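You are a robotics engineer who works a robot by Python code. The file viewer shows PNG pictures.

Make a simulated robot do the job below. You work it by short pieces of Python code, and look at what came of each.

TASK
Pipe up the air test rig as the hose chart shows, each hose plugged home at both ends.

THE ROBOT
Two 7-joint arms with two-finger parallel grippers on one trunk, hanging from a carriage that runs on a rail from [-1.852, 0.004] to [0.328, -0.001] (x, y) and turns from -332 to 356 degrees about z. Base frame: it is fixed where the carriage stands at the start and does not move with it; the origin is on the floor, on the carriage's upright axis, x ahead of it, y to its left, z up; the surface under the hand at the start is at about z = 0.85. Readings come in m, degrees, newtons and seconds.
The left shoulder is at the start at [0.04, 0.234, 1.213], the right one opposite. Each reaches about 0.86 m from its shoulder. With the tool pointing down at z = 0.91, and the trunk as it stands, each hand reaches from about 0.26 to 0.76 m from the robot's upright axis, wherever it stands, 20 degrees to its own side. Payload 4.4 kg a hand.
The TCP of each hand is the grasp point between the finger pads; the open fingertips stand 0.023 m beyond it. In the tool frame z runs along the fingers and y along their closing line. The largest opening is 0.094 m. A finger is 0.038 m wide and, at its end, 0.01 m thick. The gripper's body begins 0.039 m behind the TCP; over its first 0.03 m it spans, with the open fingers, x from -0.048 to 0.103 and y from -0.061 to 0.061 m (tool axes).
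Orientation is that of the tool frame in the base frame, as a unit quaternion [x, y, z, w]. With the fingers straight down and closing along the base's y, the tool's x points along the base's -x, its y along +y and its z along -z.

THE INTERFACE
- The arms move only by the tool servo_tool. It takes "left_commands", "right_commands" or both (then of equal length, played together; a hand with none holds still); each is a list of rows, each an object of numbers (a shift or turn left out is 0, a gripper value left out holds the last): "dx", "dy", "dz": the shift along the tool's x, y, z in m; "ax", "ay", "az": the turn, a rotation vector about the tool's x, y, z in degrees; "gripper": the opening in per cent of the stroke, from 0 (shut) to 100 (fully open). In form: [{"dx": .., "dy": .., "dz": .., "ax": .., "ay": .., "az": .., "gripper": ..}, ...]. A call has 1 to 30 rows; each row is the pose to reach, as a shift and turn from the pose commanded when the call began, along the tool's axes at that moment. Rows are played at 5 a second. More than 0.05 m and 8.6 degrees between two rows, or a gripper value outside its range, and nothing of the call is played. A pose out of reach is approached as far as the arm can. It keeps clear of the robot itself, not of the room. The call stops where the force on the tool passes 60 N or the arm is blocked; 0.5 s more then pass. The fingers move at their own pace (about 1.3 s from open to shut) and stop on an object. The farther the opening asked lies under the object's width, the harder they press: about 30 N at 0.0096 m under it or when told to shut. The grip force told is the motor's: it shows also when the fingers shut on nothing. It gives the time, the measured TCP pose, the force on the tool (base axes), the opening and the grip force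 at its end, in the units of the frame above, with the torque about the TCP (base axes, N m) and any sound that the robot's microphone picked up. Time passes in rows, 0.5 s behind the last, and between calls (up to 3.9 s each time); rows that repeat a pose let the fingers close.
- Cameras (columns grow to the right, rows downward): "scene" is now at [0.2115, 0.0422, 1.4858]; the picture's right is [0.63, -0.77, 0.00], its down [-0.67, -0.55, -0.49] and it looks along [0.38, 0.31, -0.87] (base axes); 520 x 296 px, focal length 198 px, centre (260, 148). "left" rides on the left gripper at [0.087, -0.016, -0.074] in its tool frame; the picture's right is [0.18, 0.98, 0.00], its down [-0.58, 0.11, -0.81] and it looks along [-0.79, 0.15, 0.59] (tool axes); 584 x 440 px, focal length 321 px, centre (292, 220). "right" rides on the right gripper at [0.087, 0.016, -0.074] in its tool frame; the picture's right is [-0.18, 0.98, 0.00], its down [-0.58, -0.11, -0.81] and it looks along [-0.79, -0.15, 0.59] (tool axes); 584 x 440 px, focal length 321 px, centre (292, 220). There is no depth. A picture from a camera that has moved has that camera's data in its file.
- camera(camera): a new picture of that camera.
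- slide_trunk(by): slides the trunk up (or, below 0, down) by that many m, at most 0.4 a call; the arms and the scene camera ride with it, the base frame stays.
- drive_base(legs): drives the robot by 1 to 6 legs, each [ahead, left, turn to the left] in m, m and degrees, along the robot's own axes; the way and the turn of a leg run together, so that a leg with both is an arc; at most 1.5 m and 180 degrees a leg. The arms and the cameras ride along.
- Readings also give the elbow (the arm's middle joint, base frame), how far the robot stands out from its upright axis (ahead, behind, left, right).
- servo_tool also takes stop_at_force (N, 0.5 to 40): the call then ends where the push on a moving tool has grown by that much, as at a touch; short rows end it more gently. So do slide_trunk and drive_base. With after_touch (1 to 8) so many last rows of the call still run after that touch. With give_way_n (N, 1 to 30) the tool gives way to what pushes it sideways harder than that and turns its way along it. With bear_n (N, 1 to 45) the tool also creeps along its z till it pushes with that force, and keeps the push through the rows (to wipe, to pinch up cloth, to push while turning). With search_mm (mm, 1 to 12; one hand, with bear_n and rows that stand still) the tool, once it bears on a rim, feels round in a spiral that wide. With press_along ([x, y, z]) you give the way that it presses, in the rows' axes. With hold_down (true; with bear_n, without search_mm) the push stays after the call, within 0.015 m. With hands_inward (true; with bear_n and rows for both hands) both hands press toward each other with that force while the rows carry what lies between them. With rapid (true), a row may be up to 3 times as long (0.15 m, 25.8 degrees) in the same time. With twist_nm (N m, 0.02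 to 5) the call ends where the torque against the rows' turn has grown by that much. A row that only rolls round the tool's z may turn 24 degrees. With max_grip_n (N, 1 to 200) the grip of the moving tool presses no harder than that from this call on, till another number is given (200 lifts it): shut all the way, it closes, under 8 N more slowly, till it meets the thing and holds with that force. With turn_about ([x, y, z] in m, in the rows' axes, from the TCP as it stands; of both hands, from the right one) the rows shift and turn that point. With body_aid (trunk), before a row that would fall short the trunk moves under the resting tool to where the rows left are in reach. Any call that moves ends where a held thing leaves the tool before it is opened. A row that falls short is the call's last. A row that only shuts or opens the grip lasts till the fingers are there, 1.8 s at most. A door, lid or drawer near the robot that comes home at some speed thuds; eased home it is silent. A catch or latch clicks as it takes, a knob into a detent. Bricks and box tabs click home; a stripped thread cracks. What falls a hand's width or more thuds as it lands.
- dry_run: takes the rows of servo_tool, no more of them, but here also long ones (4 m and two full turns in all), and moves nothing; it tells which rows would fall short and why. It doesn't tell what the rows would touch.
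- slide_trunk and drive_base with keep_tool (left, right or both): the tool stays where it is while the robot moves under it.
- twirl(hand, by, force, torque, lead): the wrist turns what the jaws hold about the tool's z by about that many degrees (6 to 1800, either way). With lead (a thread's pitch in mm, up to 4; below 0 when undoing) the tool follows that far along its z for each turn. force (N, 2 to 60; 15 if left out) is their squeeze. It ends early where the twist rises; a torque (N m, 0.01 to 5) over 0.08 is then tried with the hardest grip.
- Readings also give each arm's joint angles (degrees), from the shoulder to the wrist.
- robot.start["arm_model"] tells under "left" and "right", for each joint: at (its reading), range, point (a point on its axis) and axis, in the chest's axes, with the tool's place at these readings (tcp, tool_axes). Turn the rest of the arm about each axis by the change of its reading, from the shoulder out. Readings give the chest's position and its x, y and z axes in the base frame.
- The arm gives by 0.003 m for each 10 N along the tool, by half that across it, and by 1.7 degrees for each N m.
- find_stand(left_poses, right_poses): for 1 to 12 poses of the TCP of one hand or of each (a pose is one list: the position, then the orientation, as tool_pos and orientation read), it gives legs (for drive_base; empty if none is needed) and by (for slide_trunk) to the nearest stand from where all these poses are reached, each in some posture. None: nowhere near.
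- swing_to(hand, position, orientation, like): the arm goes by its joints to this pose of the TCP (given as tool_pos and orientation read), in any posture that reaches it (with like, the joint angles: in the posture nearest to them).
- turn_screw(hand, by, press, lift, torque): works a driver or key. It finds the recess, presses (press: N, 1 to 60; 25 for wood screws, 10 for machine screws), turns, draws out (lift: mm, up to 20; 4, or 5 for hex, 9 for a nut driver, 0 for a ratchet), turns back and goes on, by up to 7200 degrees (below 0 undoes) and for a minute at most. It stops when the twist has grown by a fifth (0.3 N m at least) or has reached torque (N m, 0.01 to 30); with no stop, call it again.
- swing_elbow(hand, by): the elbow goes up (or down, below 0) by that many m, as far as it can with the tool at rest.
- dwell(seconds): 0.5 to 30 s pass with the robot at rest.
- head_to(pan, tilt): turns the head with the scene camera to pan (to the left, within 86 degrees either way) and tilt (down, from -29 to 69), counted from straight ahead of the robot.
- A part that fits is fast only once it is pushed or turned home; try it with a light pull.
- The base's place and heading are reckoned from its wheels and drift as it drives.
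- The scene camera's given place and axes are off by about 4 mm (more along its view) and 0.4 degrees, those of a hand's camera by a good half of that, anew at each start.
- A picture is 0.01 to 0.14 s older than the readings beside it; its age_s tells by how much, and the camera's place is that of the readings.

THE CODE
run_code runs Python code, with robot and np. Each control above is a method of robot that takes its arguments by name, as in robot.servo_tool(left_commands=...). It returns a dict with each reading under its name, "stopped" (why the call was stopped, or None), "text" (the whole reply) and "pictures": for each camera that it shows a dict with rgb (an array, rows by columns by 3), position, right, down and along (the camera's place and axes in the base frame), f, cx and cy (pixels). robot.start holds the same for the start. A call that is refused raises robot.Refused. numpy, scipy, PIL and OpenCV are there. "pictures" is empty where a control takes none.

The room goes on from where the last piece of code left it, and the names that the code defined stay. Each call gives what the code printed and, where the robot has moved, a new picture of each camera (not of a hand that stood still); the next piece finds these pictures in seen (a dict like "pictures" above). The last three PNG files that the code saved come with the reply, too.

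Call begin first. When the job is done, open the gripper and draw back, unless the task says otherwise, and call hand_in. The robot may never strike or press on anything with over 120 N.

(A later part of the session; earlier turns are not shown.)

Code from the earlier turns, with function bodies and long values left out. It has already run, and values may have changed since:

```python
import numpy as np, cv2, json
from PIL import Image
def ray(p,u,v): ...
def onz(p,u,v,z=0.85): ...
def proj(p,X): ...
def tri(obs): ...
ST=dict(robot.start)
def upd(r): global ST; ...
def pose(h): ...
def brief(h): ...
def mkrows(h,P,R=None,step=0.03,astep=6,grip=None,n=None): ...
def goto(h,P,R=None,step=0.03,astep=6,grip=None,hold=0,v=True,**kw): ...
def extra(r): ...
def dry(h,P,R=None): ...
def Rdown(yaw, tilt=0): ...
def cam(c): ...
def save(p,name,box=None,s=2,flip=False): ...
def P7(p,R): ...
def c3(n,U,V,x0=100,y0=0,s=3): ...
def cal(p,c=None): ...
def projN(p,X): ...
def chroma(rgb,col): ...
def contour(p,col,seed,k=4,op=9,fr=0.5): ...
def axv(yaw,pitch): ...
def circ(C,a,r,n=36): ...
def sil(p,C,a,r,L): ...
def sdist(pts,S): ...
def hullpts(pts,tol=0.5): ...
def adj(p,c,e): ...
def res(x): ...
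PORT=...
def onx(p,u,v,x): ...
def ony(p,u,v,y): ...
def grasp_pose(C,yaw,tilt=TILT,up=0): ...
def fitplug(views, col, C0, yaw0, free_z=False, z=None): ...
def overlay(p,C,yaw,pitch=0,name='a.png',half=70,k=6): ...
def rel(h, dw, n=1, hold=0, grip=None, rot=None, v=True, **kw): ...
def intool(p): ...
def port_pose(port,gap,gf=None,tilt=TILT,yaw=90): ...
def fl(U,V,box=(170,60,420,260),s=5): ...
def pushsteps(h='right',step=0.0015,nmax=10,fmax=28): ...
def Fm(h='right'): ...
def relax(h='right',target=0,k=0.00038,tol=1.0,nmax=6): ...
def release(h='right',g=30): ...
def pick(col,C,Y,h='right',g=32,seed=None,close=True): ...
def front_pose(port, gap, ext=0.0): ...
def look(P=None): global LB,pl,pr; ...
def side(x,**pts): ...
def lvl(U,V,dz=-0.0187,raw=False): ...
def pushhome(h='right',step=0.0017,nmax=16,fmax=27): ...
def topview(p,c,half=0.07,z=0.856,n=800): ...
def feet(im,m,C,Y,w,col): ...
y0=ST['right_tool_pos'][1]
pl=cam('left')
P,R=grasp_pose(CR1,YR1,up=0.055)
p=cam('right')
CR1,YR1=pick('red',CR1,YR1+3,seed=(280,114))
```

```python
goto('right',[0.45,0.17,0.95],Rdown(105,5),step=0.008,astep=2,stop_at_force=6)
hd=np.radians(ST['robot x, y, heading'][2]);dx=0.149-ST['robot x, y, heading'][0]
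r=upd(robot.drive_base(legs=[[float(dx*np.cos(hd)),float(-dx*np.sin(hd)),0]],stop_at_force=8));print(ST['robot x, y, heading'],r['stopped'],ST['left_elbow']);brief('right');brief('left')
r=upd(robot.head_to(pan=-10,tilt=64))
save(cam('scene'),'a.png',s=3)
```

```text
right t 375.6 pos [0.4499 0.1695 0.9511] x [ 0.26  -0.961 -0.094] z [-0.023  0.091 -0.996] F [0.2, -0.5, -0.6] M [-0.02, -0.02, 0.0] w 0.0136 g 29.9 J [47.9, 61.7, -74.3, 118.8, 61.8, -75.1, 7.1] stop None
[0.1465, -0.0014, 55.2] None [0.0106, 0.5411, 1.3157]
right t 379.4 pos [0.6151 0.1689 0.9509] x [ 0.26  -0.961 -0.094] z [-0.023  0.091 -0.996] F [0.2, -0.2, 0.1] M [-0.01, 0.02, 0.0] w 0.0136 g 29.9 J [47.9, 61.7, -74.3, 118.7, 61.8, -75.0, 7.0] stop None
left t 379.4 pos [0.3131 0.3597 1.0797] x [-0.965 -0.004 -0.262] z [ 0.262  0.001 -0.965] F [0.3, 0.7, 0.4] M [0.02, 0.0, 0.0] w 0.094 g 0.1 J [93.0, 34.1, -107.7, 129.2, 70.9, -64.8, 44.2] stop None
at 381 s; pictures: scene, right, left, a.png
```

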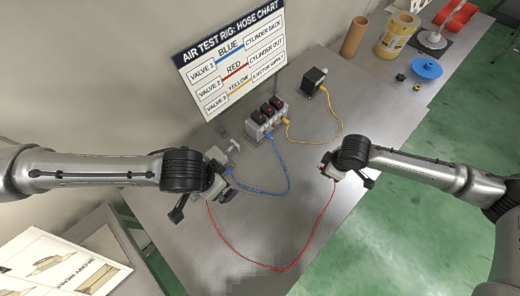

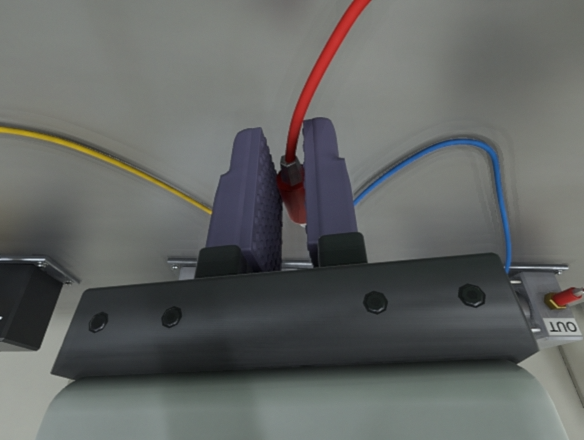

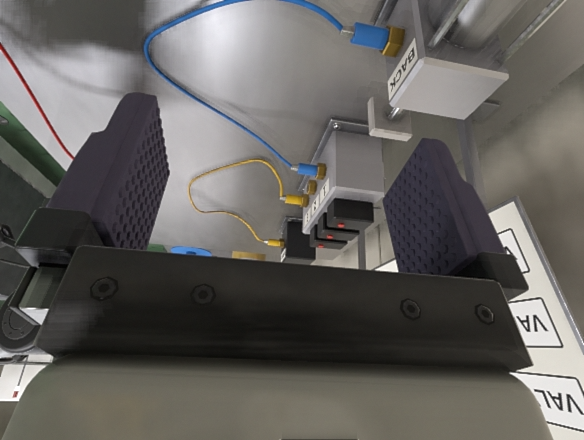

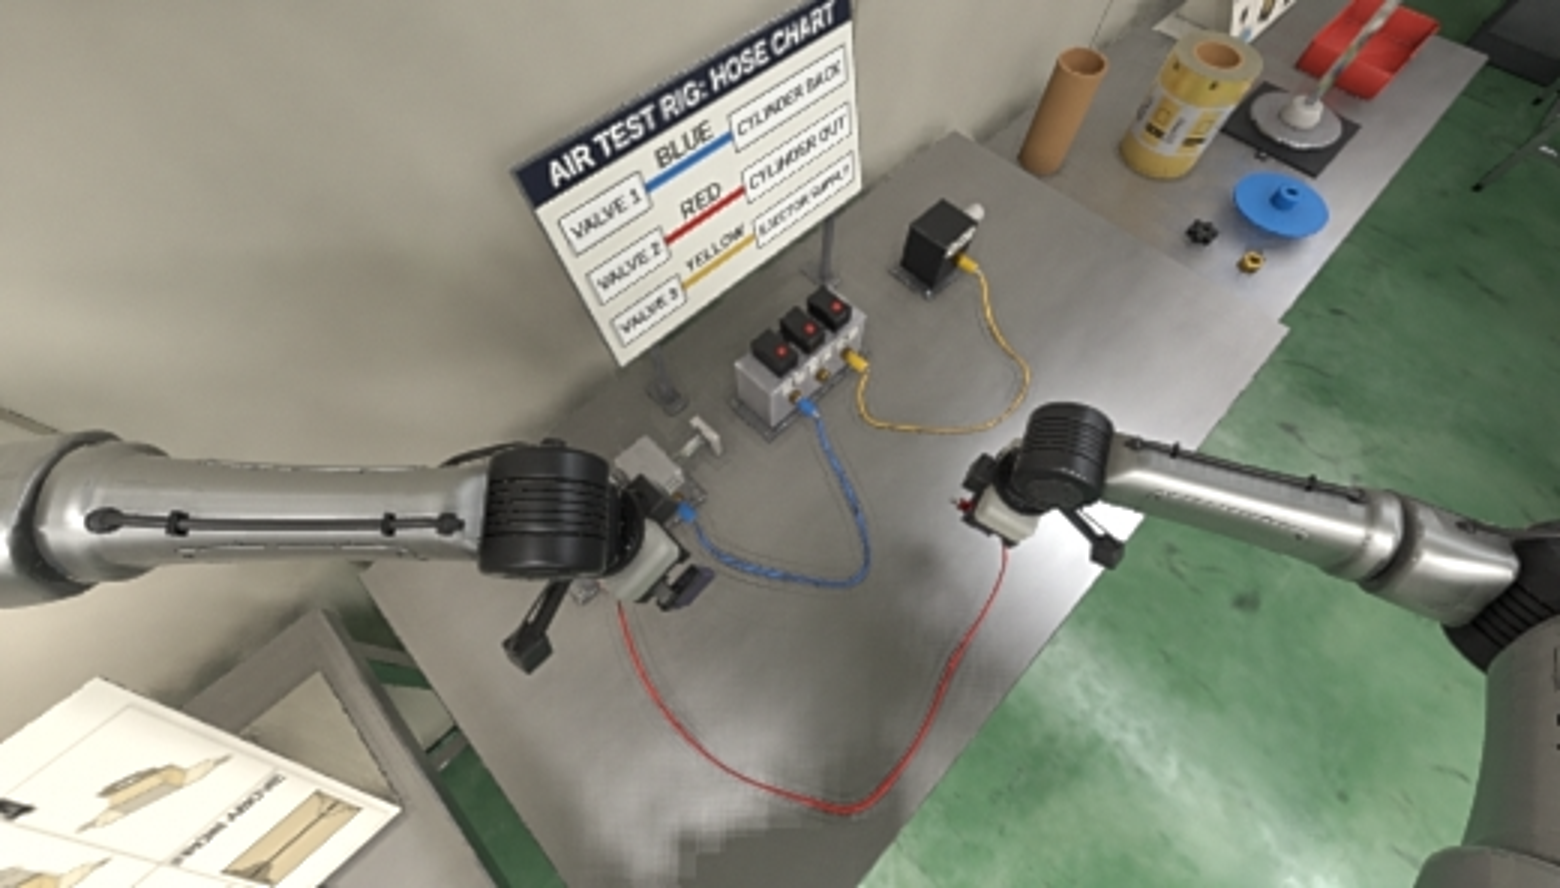

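```python
goto('right',[0.64,0.33,0.935],Rdown(90,5),step=0.008,astep=2,stop_at_force=6);print(ST['right_elbow'])
P,R=front_pose(PORT['v2'],0.026,0.003);print(P)
goto('right',P,R,step=0.008,hold=2,stop_at_force=5)
goto('left',[0.47,0.36,1.02],Rdown(0,15),v=False)
goto('left',[0.523,0.37,0.98],Rdown(0,15),hold=2);print(ST['left_elbow'])
look(PORT['v2'])
```

```text
right t 387.5 pos [0.6392 0.3311 0.9355] x [ 0.004 -0.996 -0.086] z [-0.002  0.086 -0.996] F [0.0, 0.1, -0.2] M [0.0, 0.04, 0.0] w 0.0136 g 30.2 J [54.7, 38.2, -71.3, 88.7, 62.2, -80.2, 12.3] stop None
[0.6807, -0.0048, 1.1388]
[0.6382 0.3833 0.9181]
right t 390.2 pos [0.6392 0.3826 0.9168] x [-0.001 -0.996 -0.09 ] z [ 0.003  0.09  -0.996] F [0.9, 0.7, -0.2] M [-0.03, 0.03, 0.0] w 0.0136 g 29.7 J [57.1, 29.8, -73.0, 75.9, 61.8, -77.5, 9.2] stop None
left t 393.1 pos [0.5226 0.369  0.9783] x [-0.966  0.006 -0.26 ] z [ 0.26  -0.003 -0.966] F [-0.4, -0.2, 1.0] M [-0.01, -0.02, -0.02] w 0.094 g 0.0 J [79.6, 4.6, -105.8, 81.4, 74.8, -58.4, 26.8] stop None
[0.183, 0.4654, 1.2385]
at 393 s; pictures: scene, right, left, a.png
```

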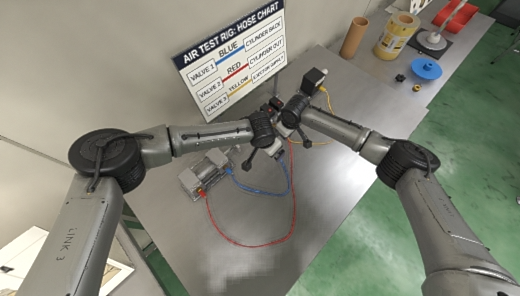

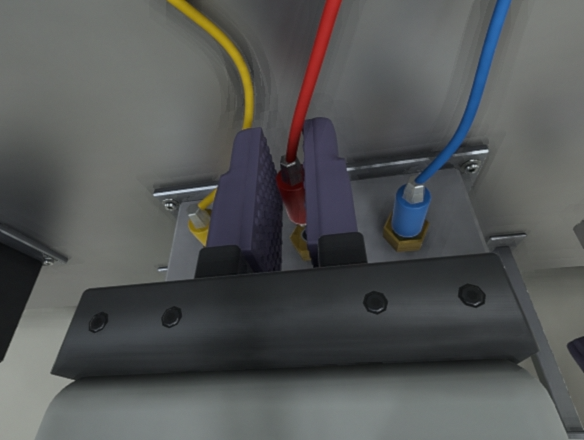

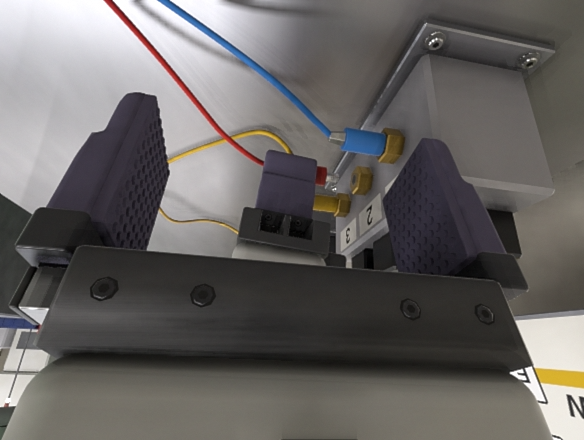

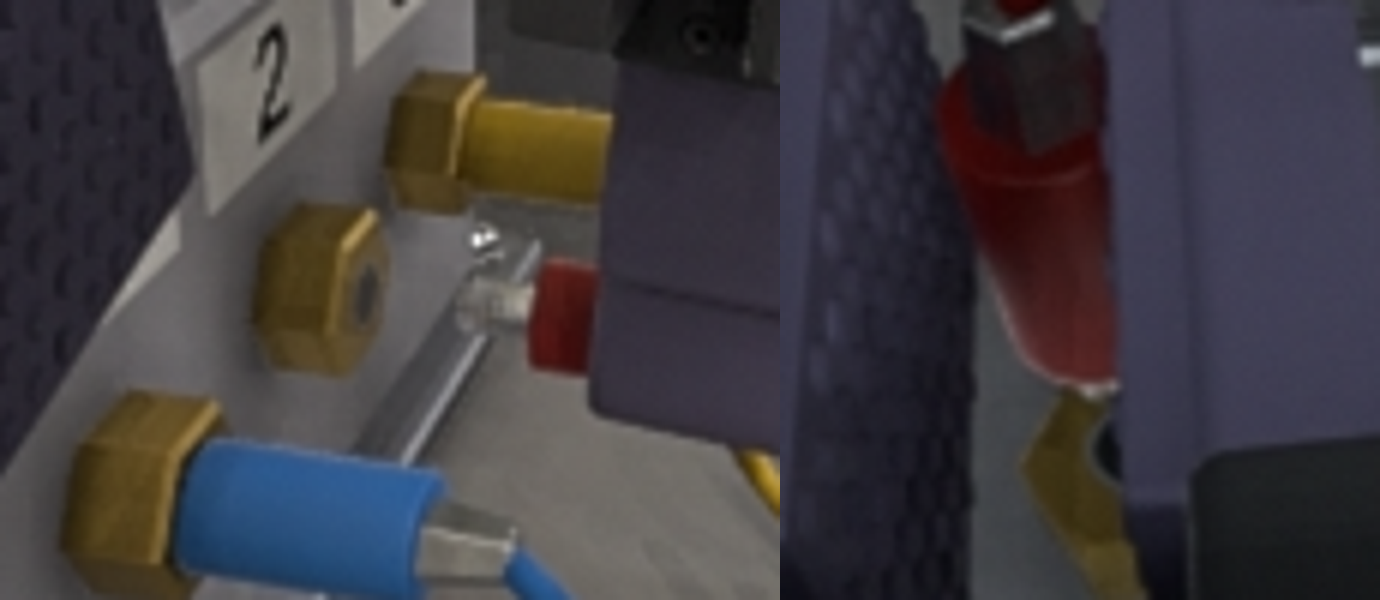

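```python
side(PORT['v2'][0],port=(366,294),tip=(457,304),front=(535,313))
L=lvl(1020,465,-0.0176);print('lat',L)
dxx=float(np.clip(L[0]-0.0126,-0.002,0.002))
rel('right',[dxx,0.010,0.0005],n=4,hold=2,stop_at_force=5)
look(PORT['v2'])
```

```text
port [0.6375 0.4372 0.9003]
tip [0.6375 0.4244 0.9006]
front [0.6375 0.4137 0.9008]
lat [ 0.0114  0.056  -0.0176]
right t 394.5 pos [0.6372 0.393  0.9186] x [-0.001 -0.996 -0.093] z [ 0.003  0.093 -0.996] F [0.1, 0.5, -1.0] M [-0.01, -0.02, 0.01] w 0.0136 g 30.0 J [57.4, 28.1, -73.0, 73.0, 61.7, -77.0, 8.2] stop None
    right joints allow a turn about the tool's z of: [210.0, -180.0]
at 395 s; pictures: scene, right, a.png
```

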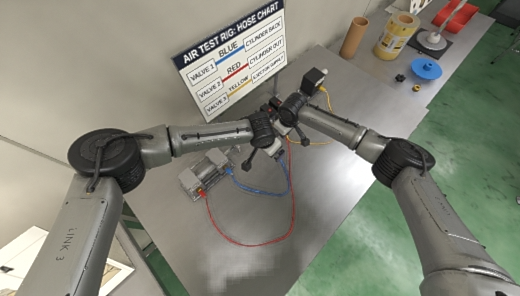

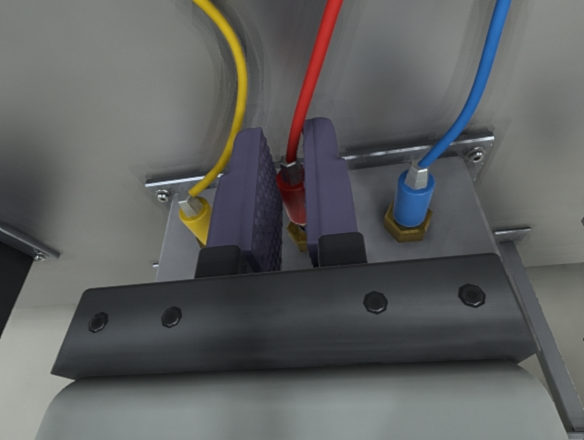

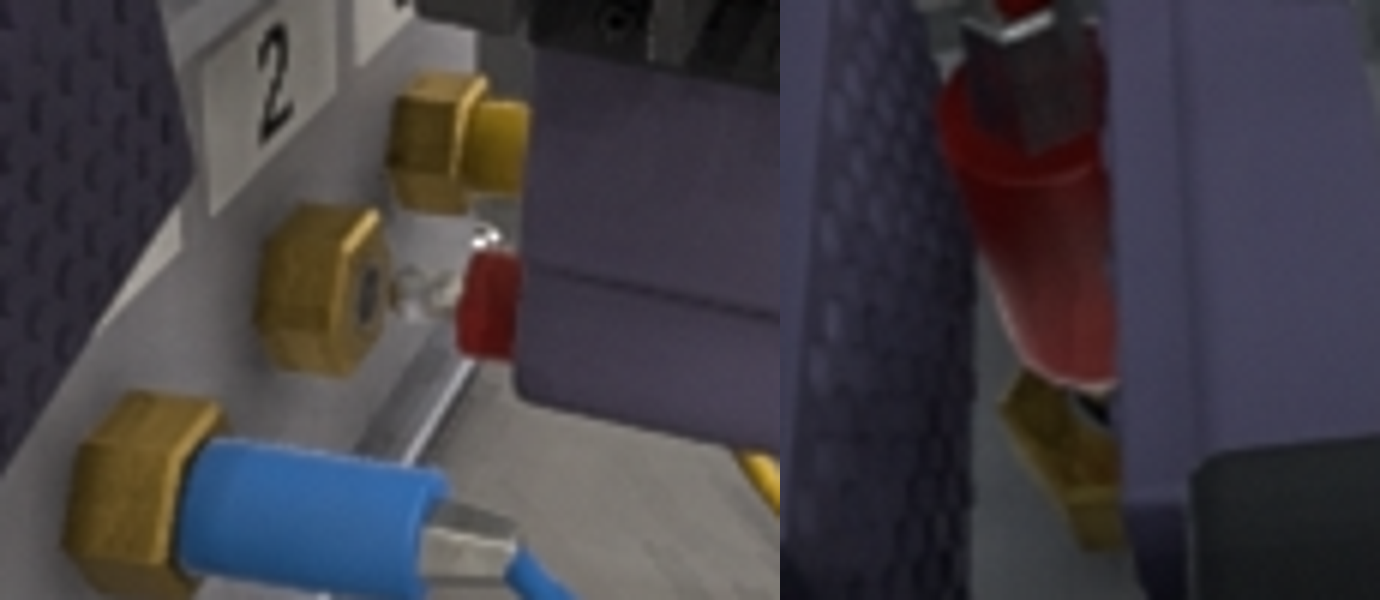

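```python
L=lvl(997,408,-0.0186);print('lat',L)
rel('right',[float(np.clip(L[0]-0.0126,-0.0015,0.0015)),0,-0.0002],hold=1,v=False)
y0=ST['right_tool_pos'][1]
rel('right',[0,0.017,0],n=17,stop_at_force=7)
look(PORT['v2']);Image.open('a.png').save('b.png')
if ST['right_tool_pos'][1]-y0>0.0055:
    ok=pushhome(nmax=20)
    if ok:
        relax(target=0);print('pull');relax(target=4.5);look(PORT['v2']);print('back');relax(target=0)
```

```text
lat [ 0.0117  0.0472 -0.0186]
right t 398.1 pos [0.6389 0.4017 0.9172] x [-0.01  -0.996 -0.083] z [ 0.007  0.083 -0.996] F [1.3, -2.2, 0.7] M [-0.04, -0.05, -0.06] w 0.0136 g 29.9 J [57.9, 26.4, -73.0, 70.5, 61.6, -77.3, 7.7] stop stopped in row 13 (right hand): the force on the tool changed by as much as was asked; the commanded pose now lies on the row's line, as far along as the tool got
    right joints allow a turn about the tool's z of: [200.0, -180.0] / stopped in row 13 (right hand): the force on the tool changed by as much as was asked; the commanded pose now lies on the row's line, as far along as the tool got
0 [0.6388, 0.4018, 0.9174] [ 2.24 -5.29 -0.37] [-0.07, -0.02, -0.07] []
1 [0.6387, 0.4023, 0.9176] [ 2.06 -8.55  2.23] [-0.04, -0.04, -0.06] []
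2 [0.6388, 0.4027, 0.9176] [  0.76 -10.62   3.67] [-0.04, -0.02, -0.04] []
3 [0.6384, 0.4038, 0.9177] [ -0.43 -13.11   4.26] [-0.02, 0.0, 0.0] []
4 [0.6386, 0.4034, 0.9168] [ -0.97 -15.65   4.25] [-0.12, -0.03, 0.01] []
5 [0.6382, 0.4067, 0.9177] [  1.09 -11.91   2.21] [-0.12, -0.03, -0.01] ['heard: snap']
6 [0.6381, 0.4082, 0.9169] [  0.8  -12.43   2.33] [-0.13, -0.02, -0.05] []
7 [0.6382, 0.4083, 0.917] [  0.48 -17.42   4.34] [-0.17, 0.02, 0.05] []
8 [0.6383, 0.4085, 0.9169] [  0.02 -20.2    5.68] [-0.2, 0.0, 0.0] []
   [ 0.     -0.006   0.0003] [0.6382, 0.4084, 0.9167] [ 2.28 -7.45 -0.29] []
   [ 0.0005 -0.0028 -0.    ] [0.6382, 0.4083, 0.9166] [ 2.04 -1.   -3.33] []
   [ 0.0004 -0.0004 -0.0002] [0.6383, 0.4083, 0.9166] [ 0.94 -2.45 -2.59] []
   [ 0.0002 -0.0009 -0.0001] [0.6383, 0.4082, 0.9165] [ 1.25  0.65 -3.74] []
pull
   [ 0.0003 -0.0015 -0.0002] [0.6382, 0.4082, 0.9165] [ 1.64  4.48 -4.72] []
back
   [ 0.0003  0.0017 -0.0002] [0.6383, 0.4082, 0.9166] [-0.83 -0.82 -2.  ] []
at 411 s; pictures: scene, right, b.png, a.png
```

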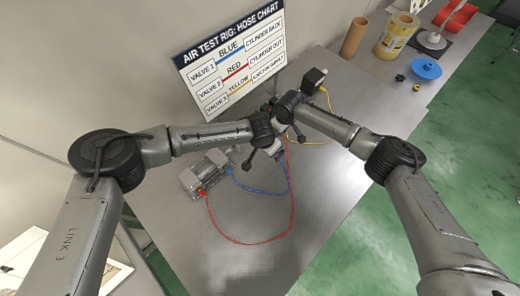

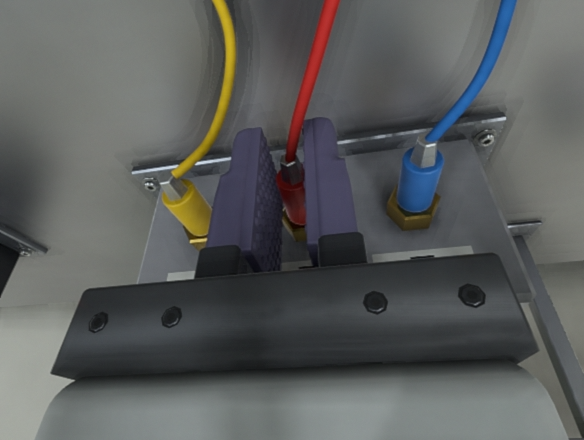

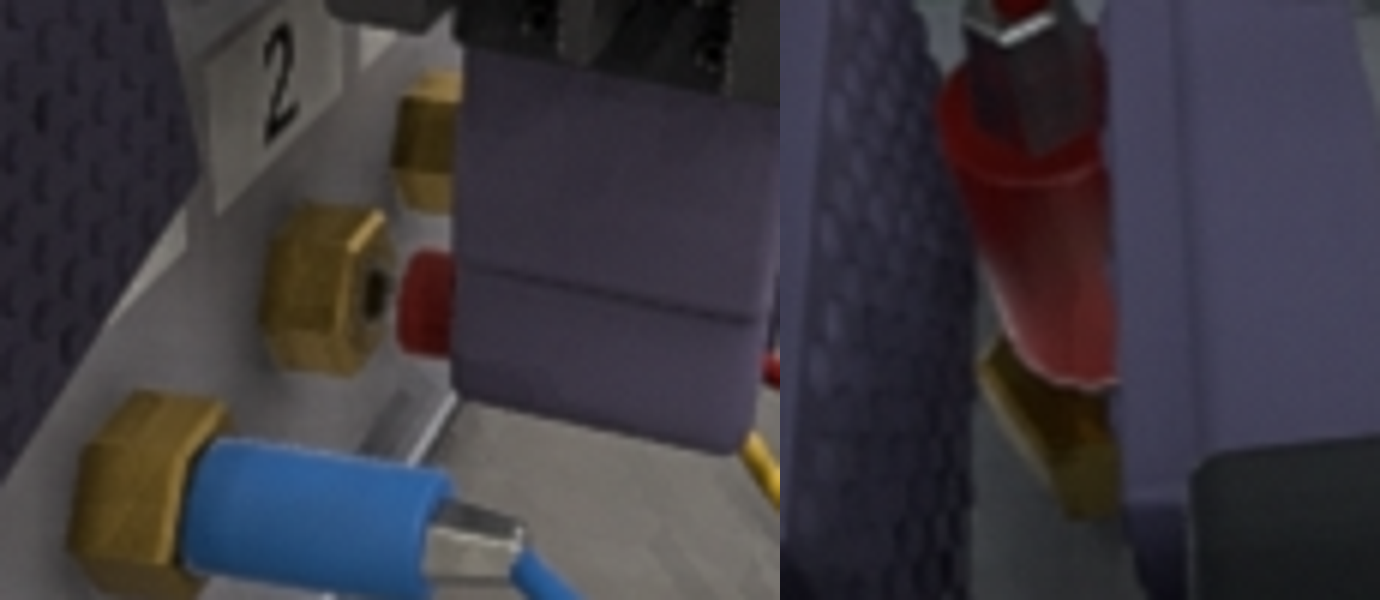

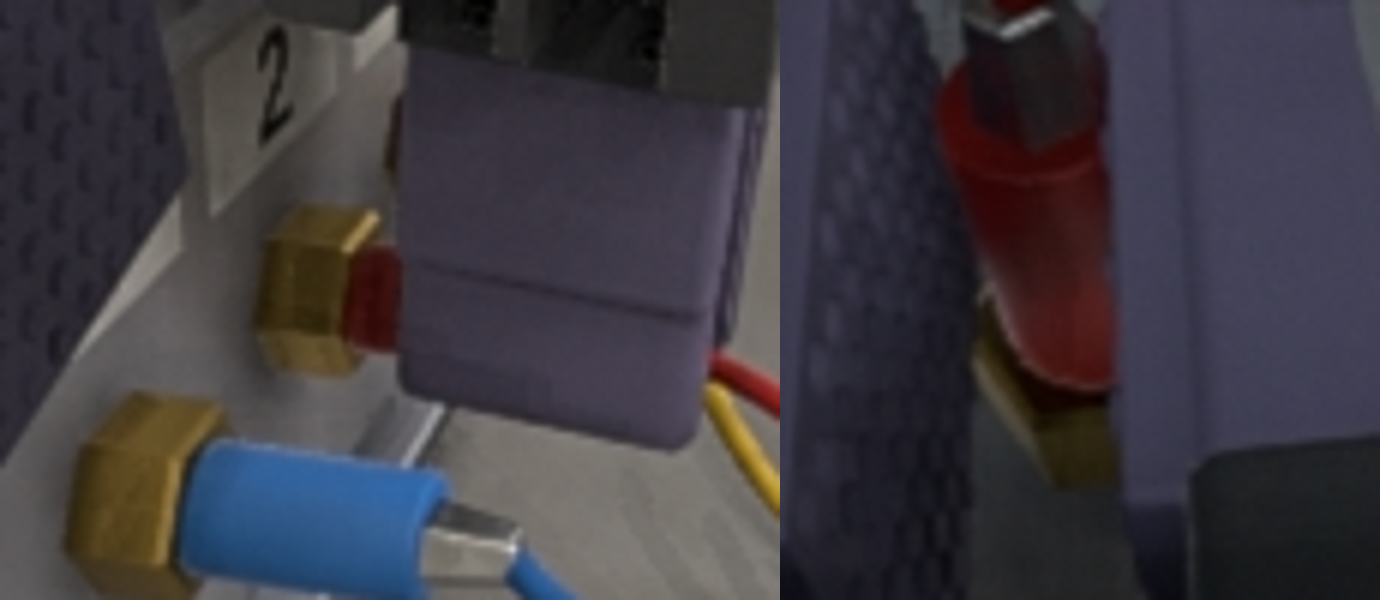

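```python
release(g=27)
pl=cam('left');save(pl,'b.png',box=(190,40,440,260),s=4,flip=True)
goto('right',[0.78,0.30,1.07],Rdown(90,0),grip=100,hold=3)
goto('left',[0.45,0.35,1.08],Rdown(0,10),v=False)
goto('left',[0.31,0.37,1.04],Rdown(75,-5),hold=2);print(ST['left_elbow'])
save(cam('left'),'c.png',box=(100,0,484,270),s=2.5,flip=True)
save(cam('scene'),'a.png',s=3)
```

```text
right t 414.0 pos [0.639  0.3653 0.9698] x [-0.004 -0.997 -0.083] z [ 0.007  0.083 -0.996] F [0.3, 0.5, -0.3] M [-0.02, -0.02, -0.03] w 0.0255 g 0.0 J [58.7, 34.1, -70.6, 84.6, 63.3, -83.6, 12.2] stop None
    right joints allow a turn about the tool's z of: [220.0, -190.0]
right t 416.2 pos [0.7806 0.2985 1.0705] x [-0.003 -1.    -0.004] z [-0.004  0.004 -1.   ] F [0.4, -0.4, 0.8] M [0.01, -0.03, -0.02] w 0.0941 g 0.1 J [67.6, 45.5, -66.3, 77.9, 73.6, -93.5, -5.9] stop None
left t 420.8 pos [0.3102 0.37   1.0402] x [-0.256 -0.963  0.086] z [-0.015 -0.085 -0.996] F [0.8, -0.1, 0.2] M [0.01, -0.01, 0.0] w 0.094 g 0.0 J [83.8, 30.7, -103.7, 117.8, 81.9, -75.8, 107.8] stop None
[0.0324, 0.5372, 1.2786]
at 421 s; pictures: scene, right, left, b.png, c.png, a.png
```

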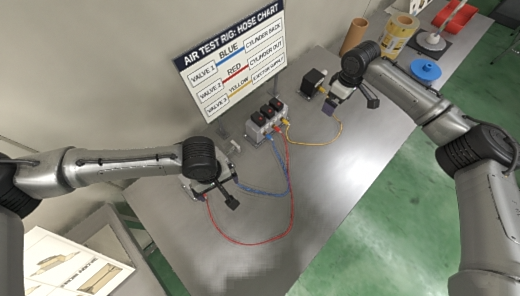

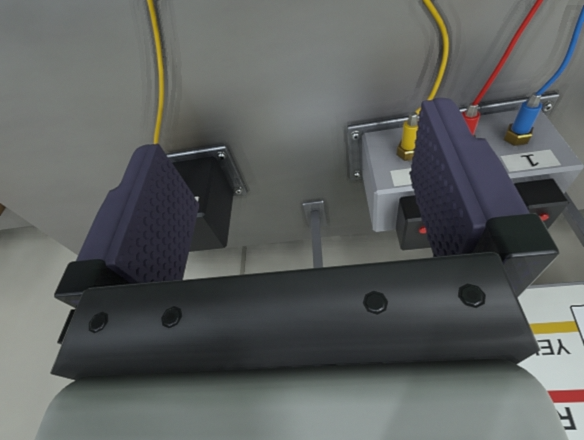

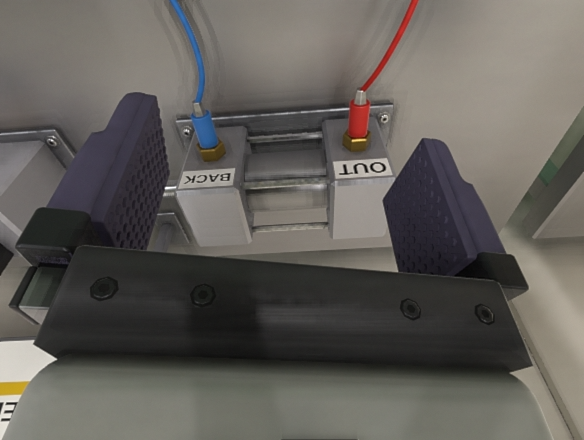

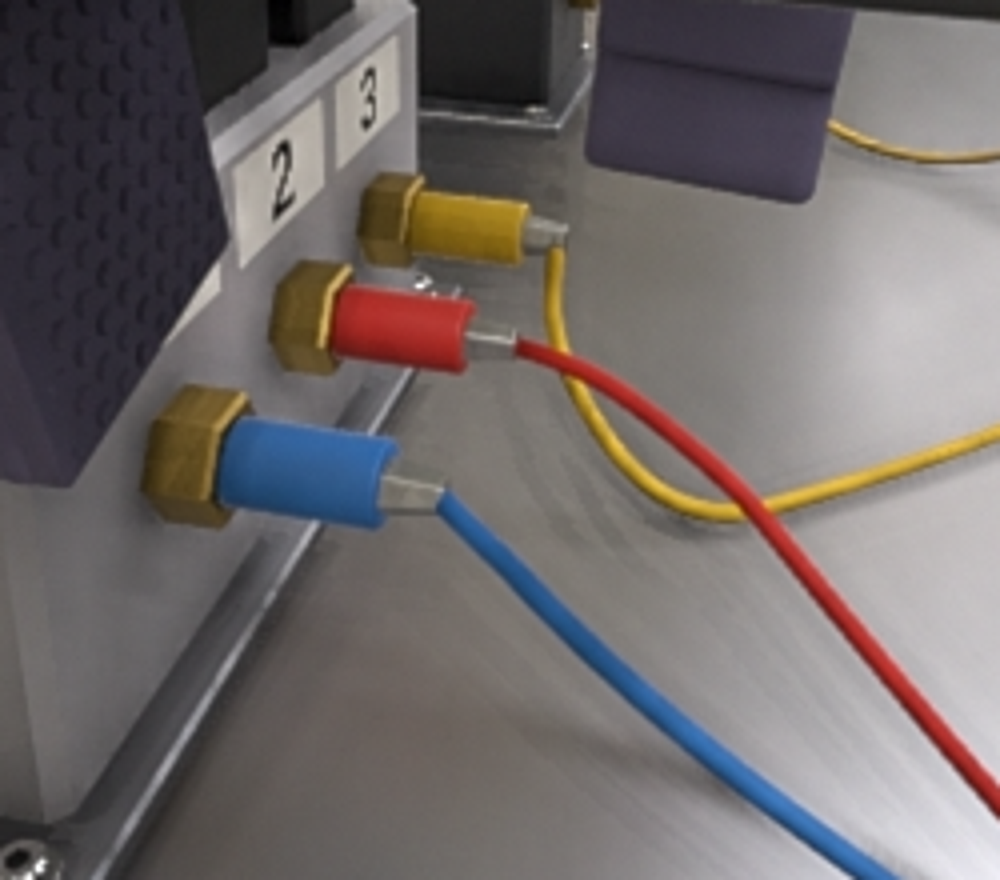

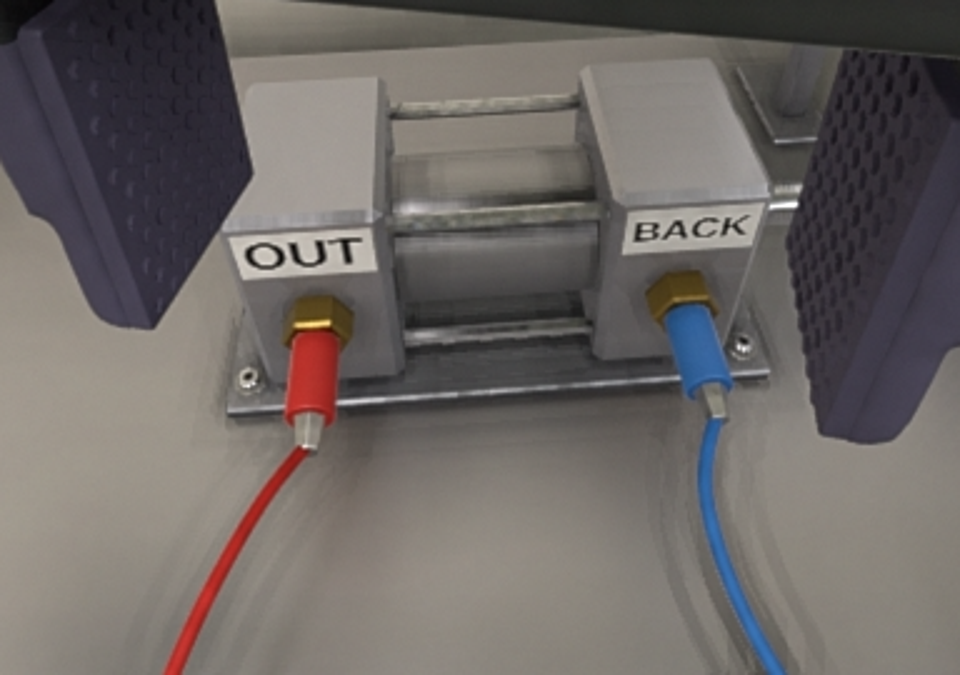

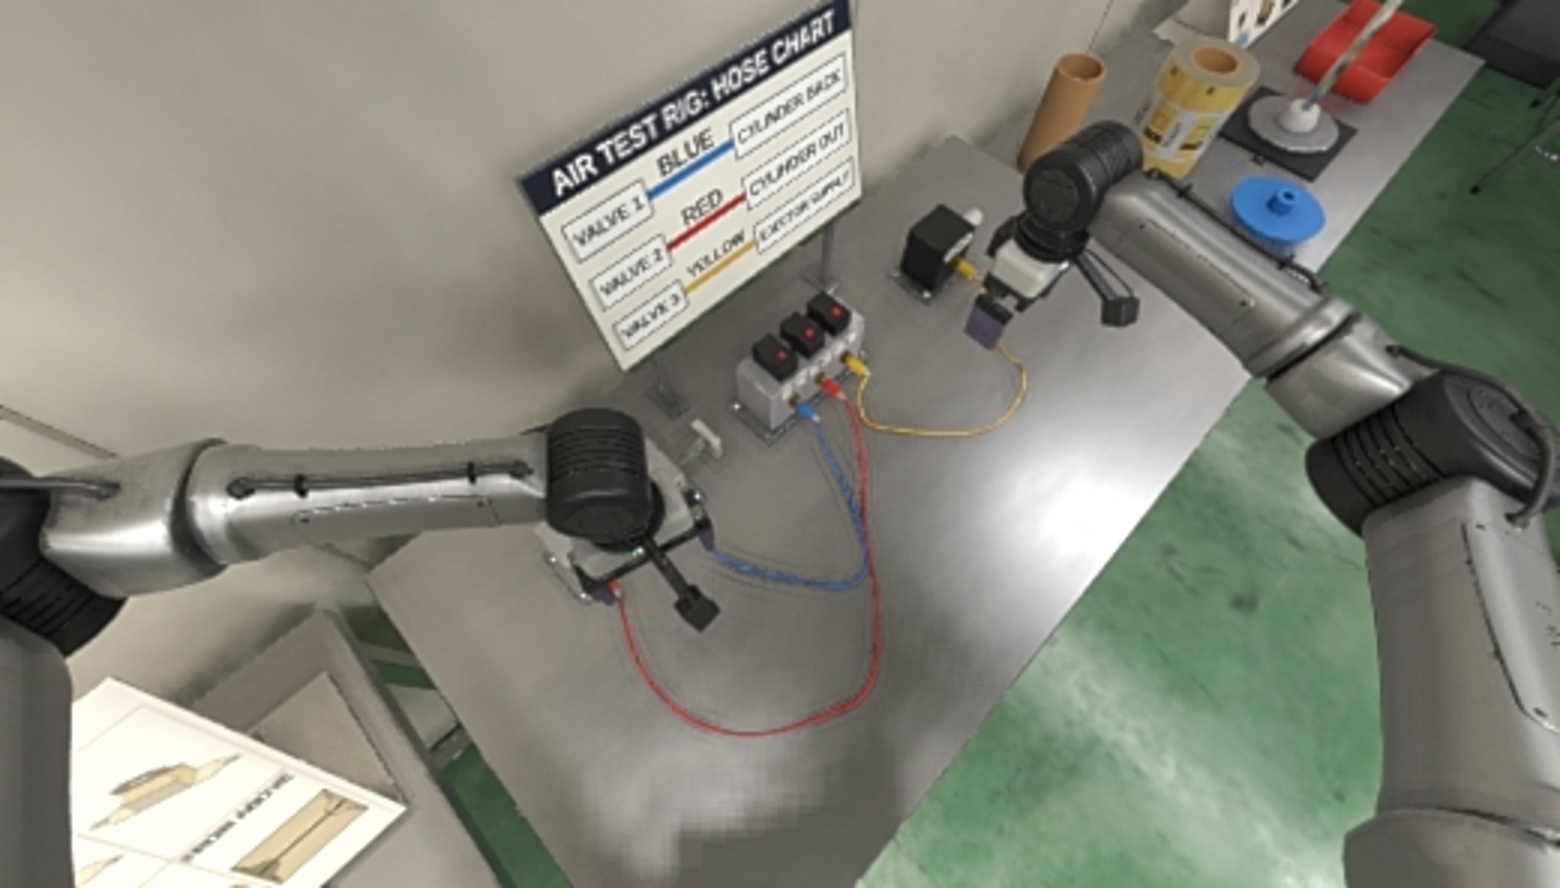

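```python
goto('right',[0.85,0.33,1.04],Rdown(75,0),hold=3)
save(cam('right'),'b.png',box=(100,0,484,270),s=2.5,flip=True)
goto('right',[0.72,0.12,1.2],Rdown(70,0))
goto('left',[0.16,0.38,1.2],Rdown(60,0));print(ST['left_elbow'])
r=upd(robot.dwell(seconds=3));print(extra(r),ST['left_gripper_width'],ST['right_gripper_width'])
save(cam('scene'),'a.png',s=3)
```

```text
right t 422.1 pos [0.851  0.3311 1.038 ] x [-0.254 -0.967 -0.001] z [-0.001  0.002 -1.   ] F [-0.9, -0.2, 0.1] M [-0.01, 0.0, 0.0] w 0.0941 g 0.0 J [70.1, 35.0, -66.8, 49.3, 70.4, -87.8, -8.7] stop None
right t 424.6 pos [0.7186 0.1223 1.2016] x [-0.345 -0.938  0.002] z [ 0.005 -0.004 -1.   ] F [0.4, -0.9, -0.6] M [-0.02, -0.02, 0.0] w 0.0941 g 0.2 J [67.3, 73.3, -55.8, 116.8, 89.6, -104.1, 27.2] stop None
left t 426.7 pos [0.16   0.3794 1.2012] x [-0.504 -0.864 -0.   ] z [-0.004  0.002 -1.   ] F [0.4, 0.1, 0.1] M [0.04, 0.02, 0.03] w 0.094 g 0.1 J [103.1, 56.0, -95.2, 143.1, 99.0, -87.9, 91.0] stop None
[-0.1323, 0.5202, 1.3738]
 0.094 0.0941
at 430 s; pictures: scene, right, left, b.png, a.png
```

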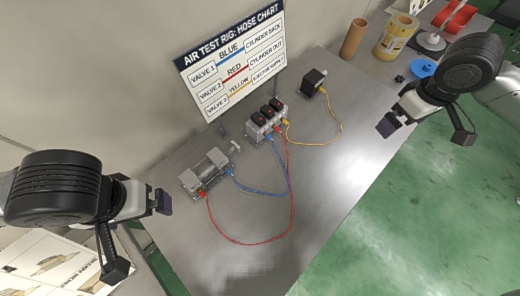

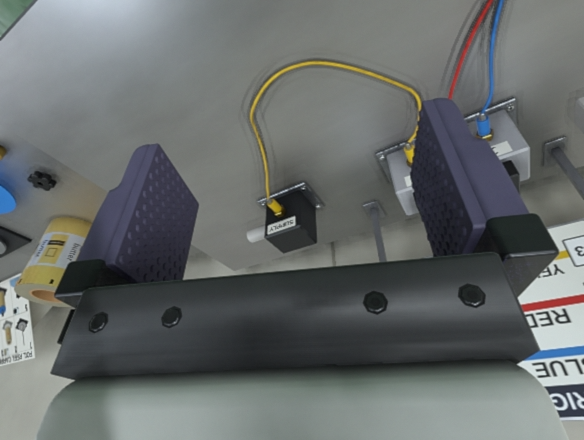

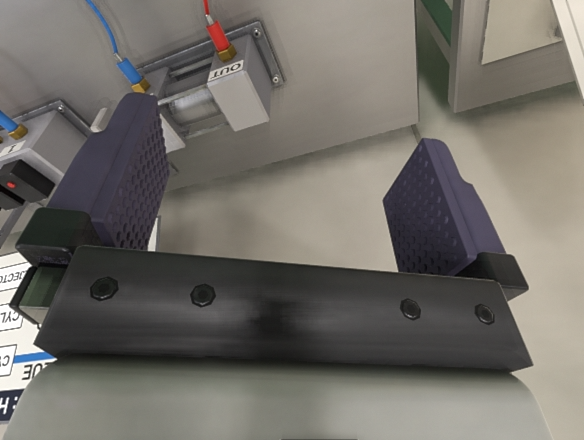

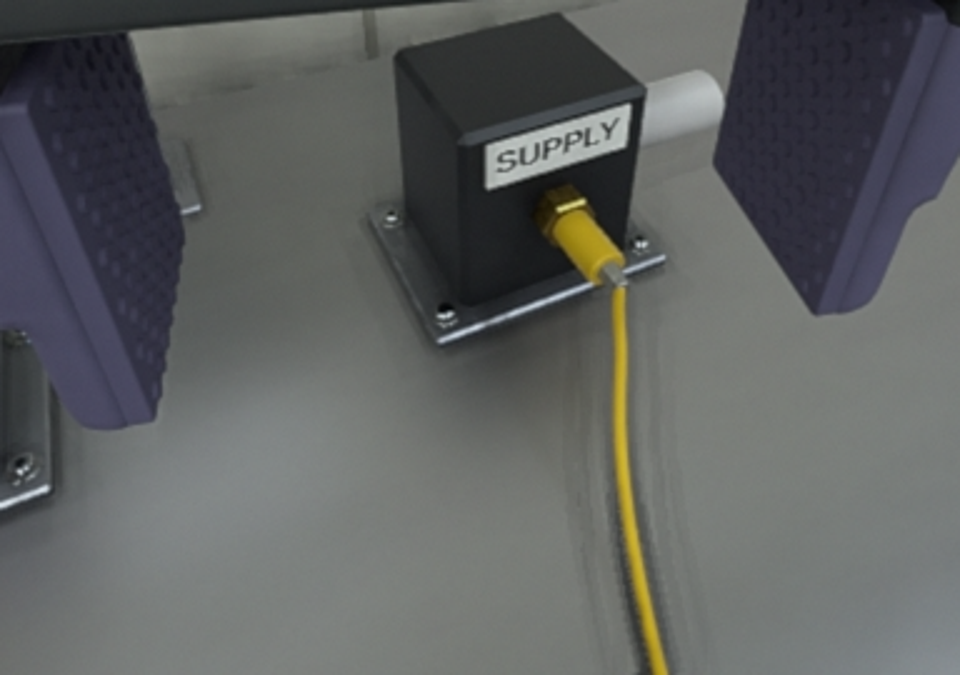

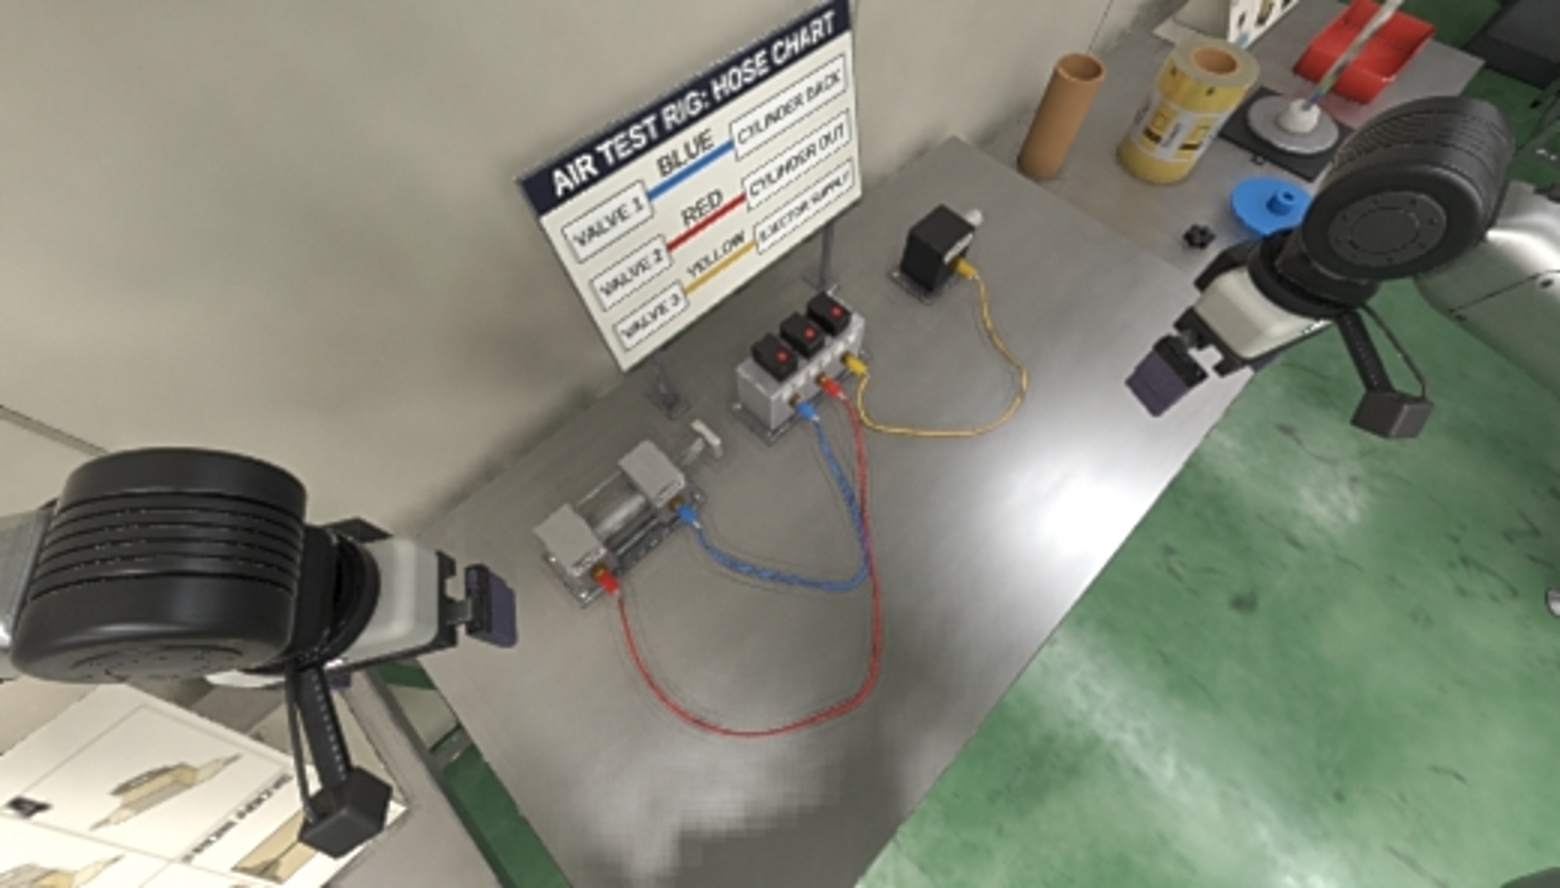

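Request:
hand_in()

```text
Handed in.
```

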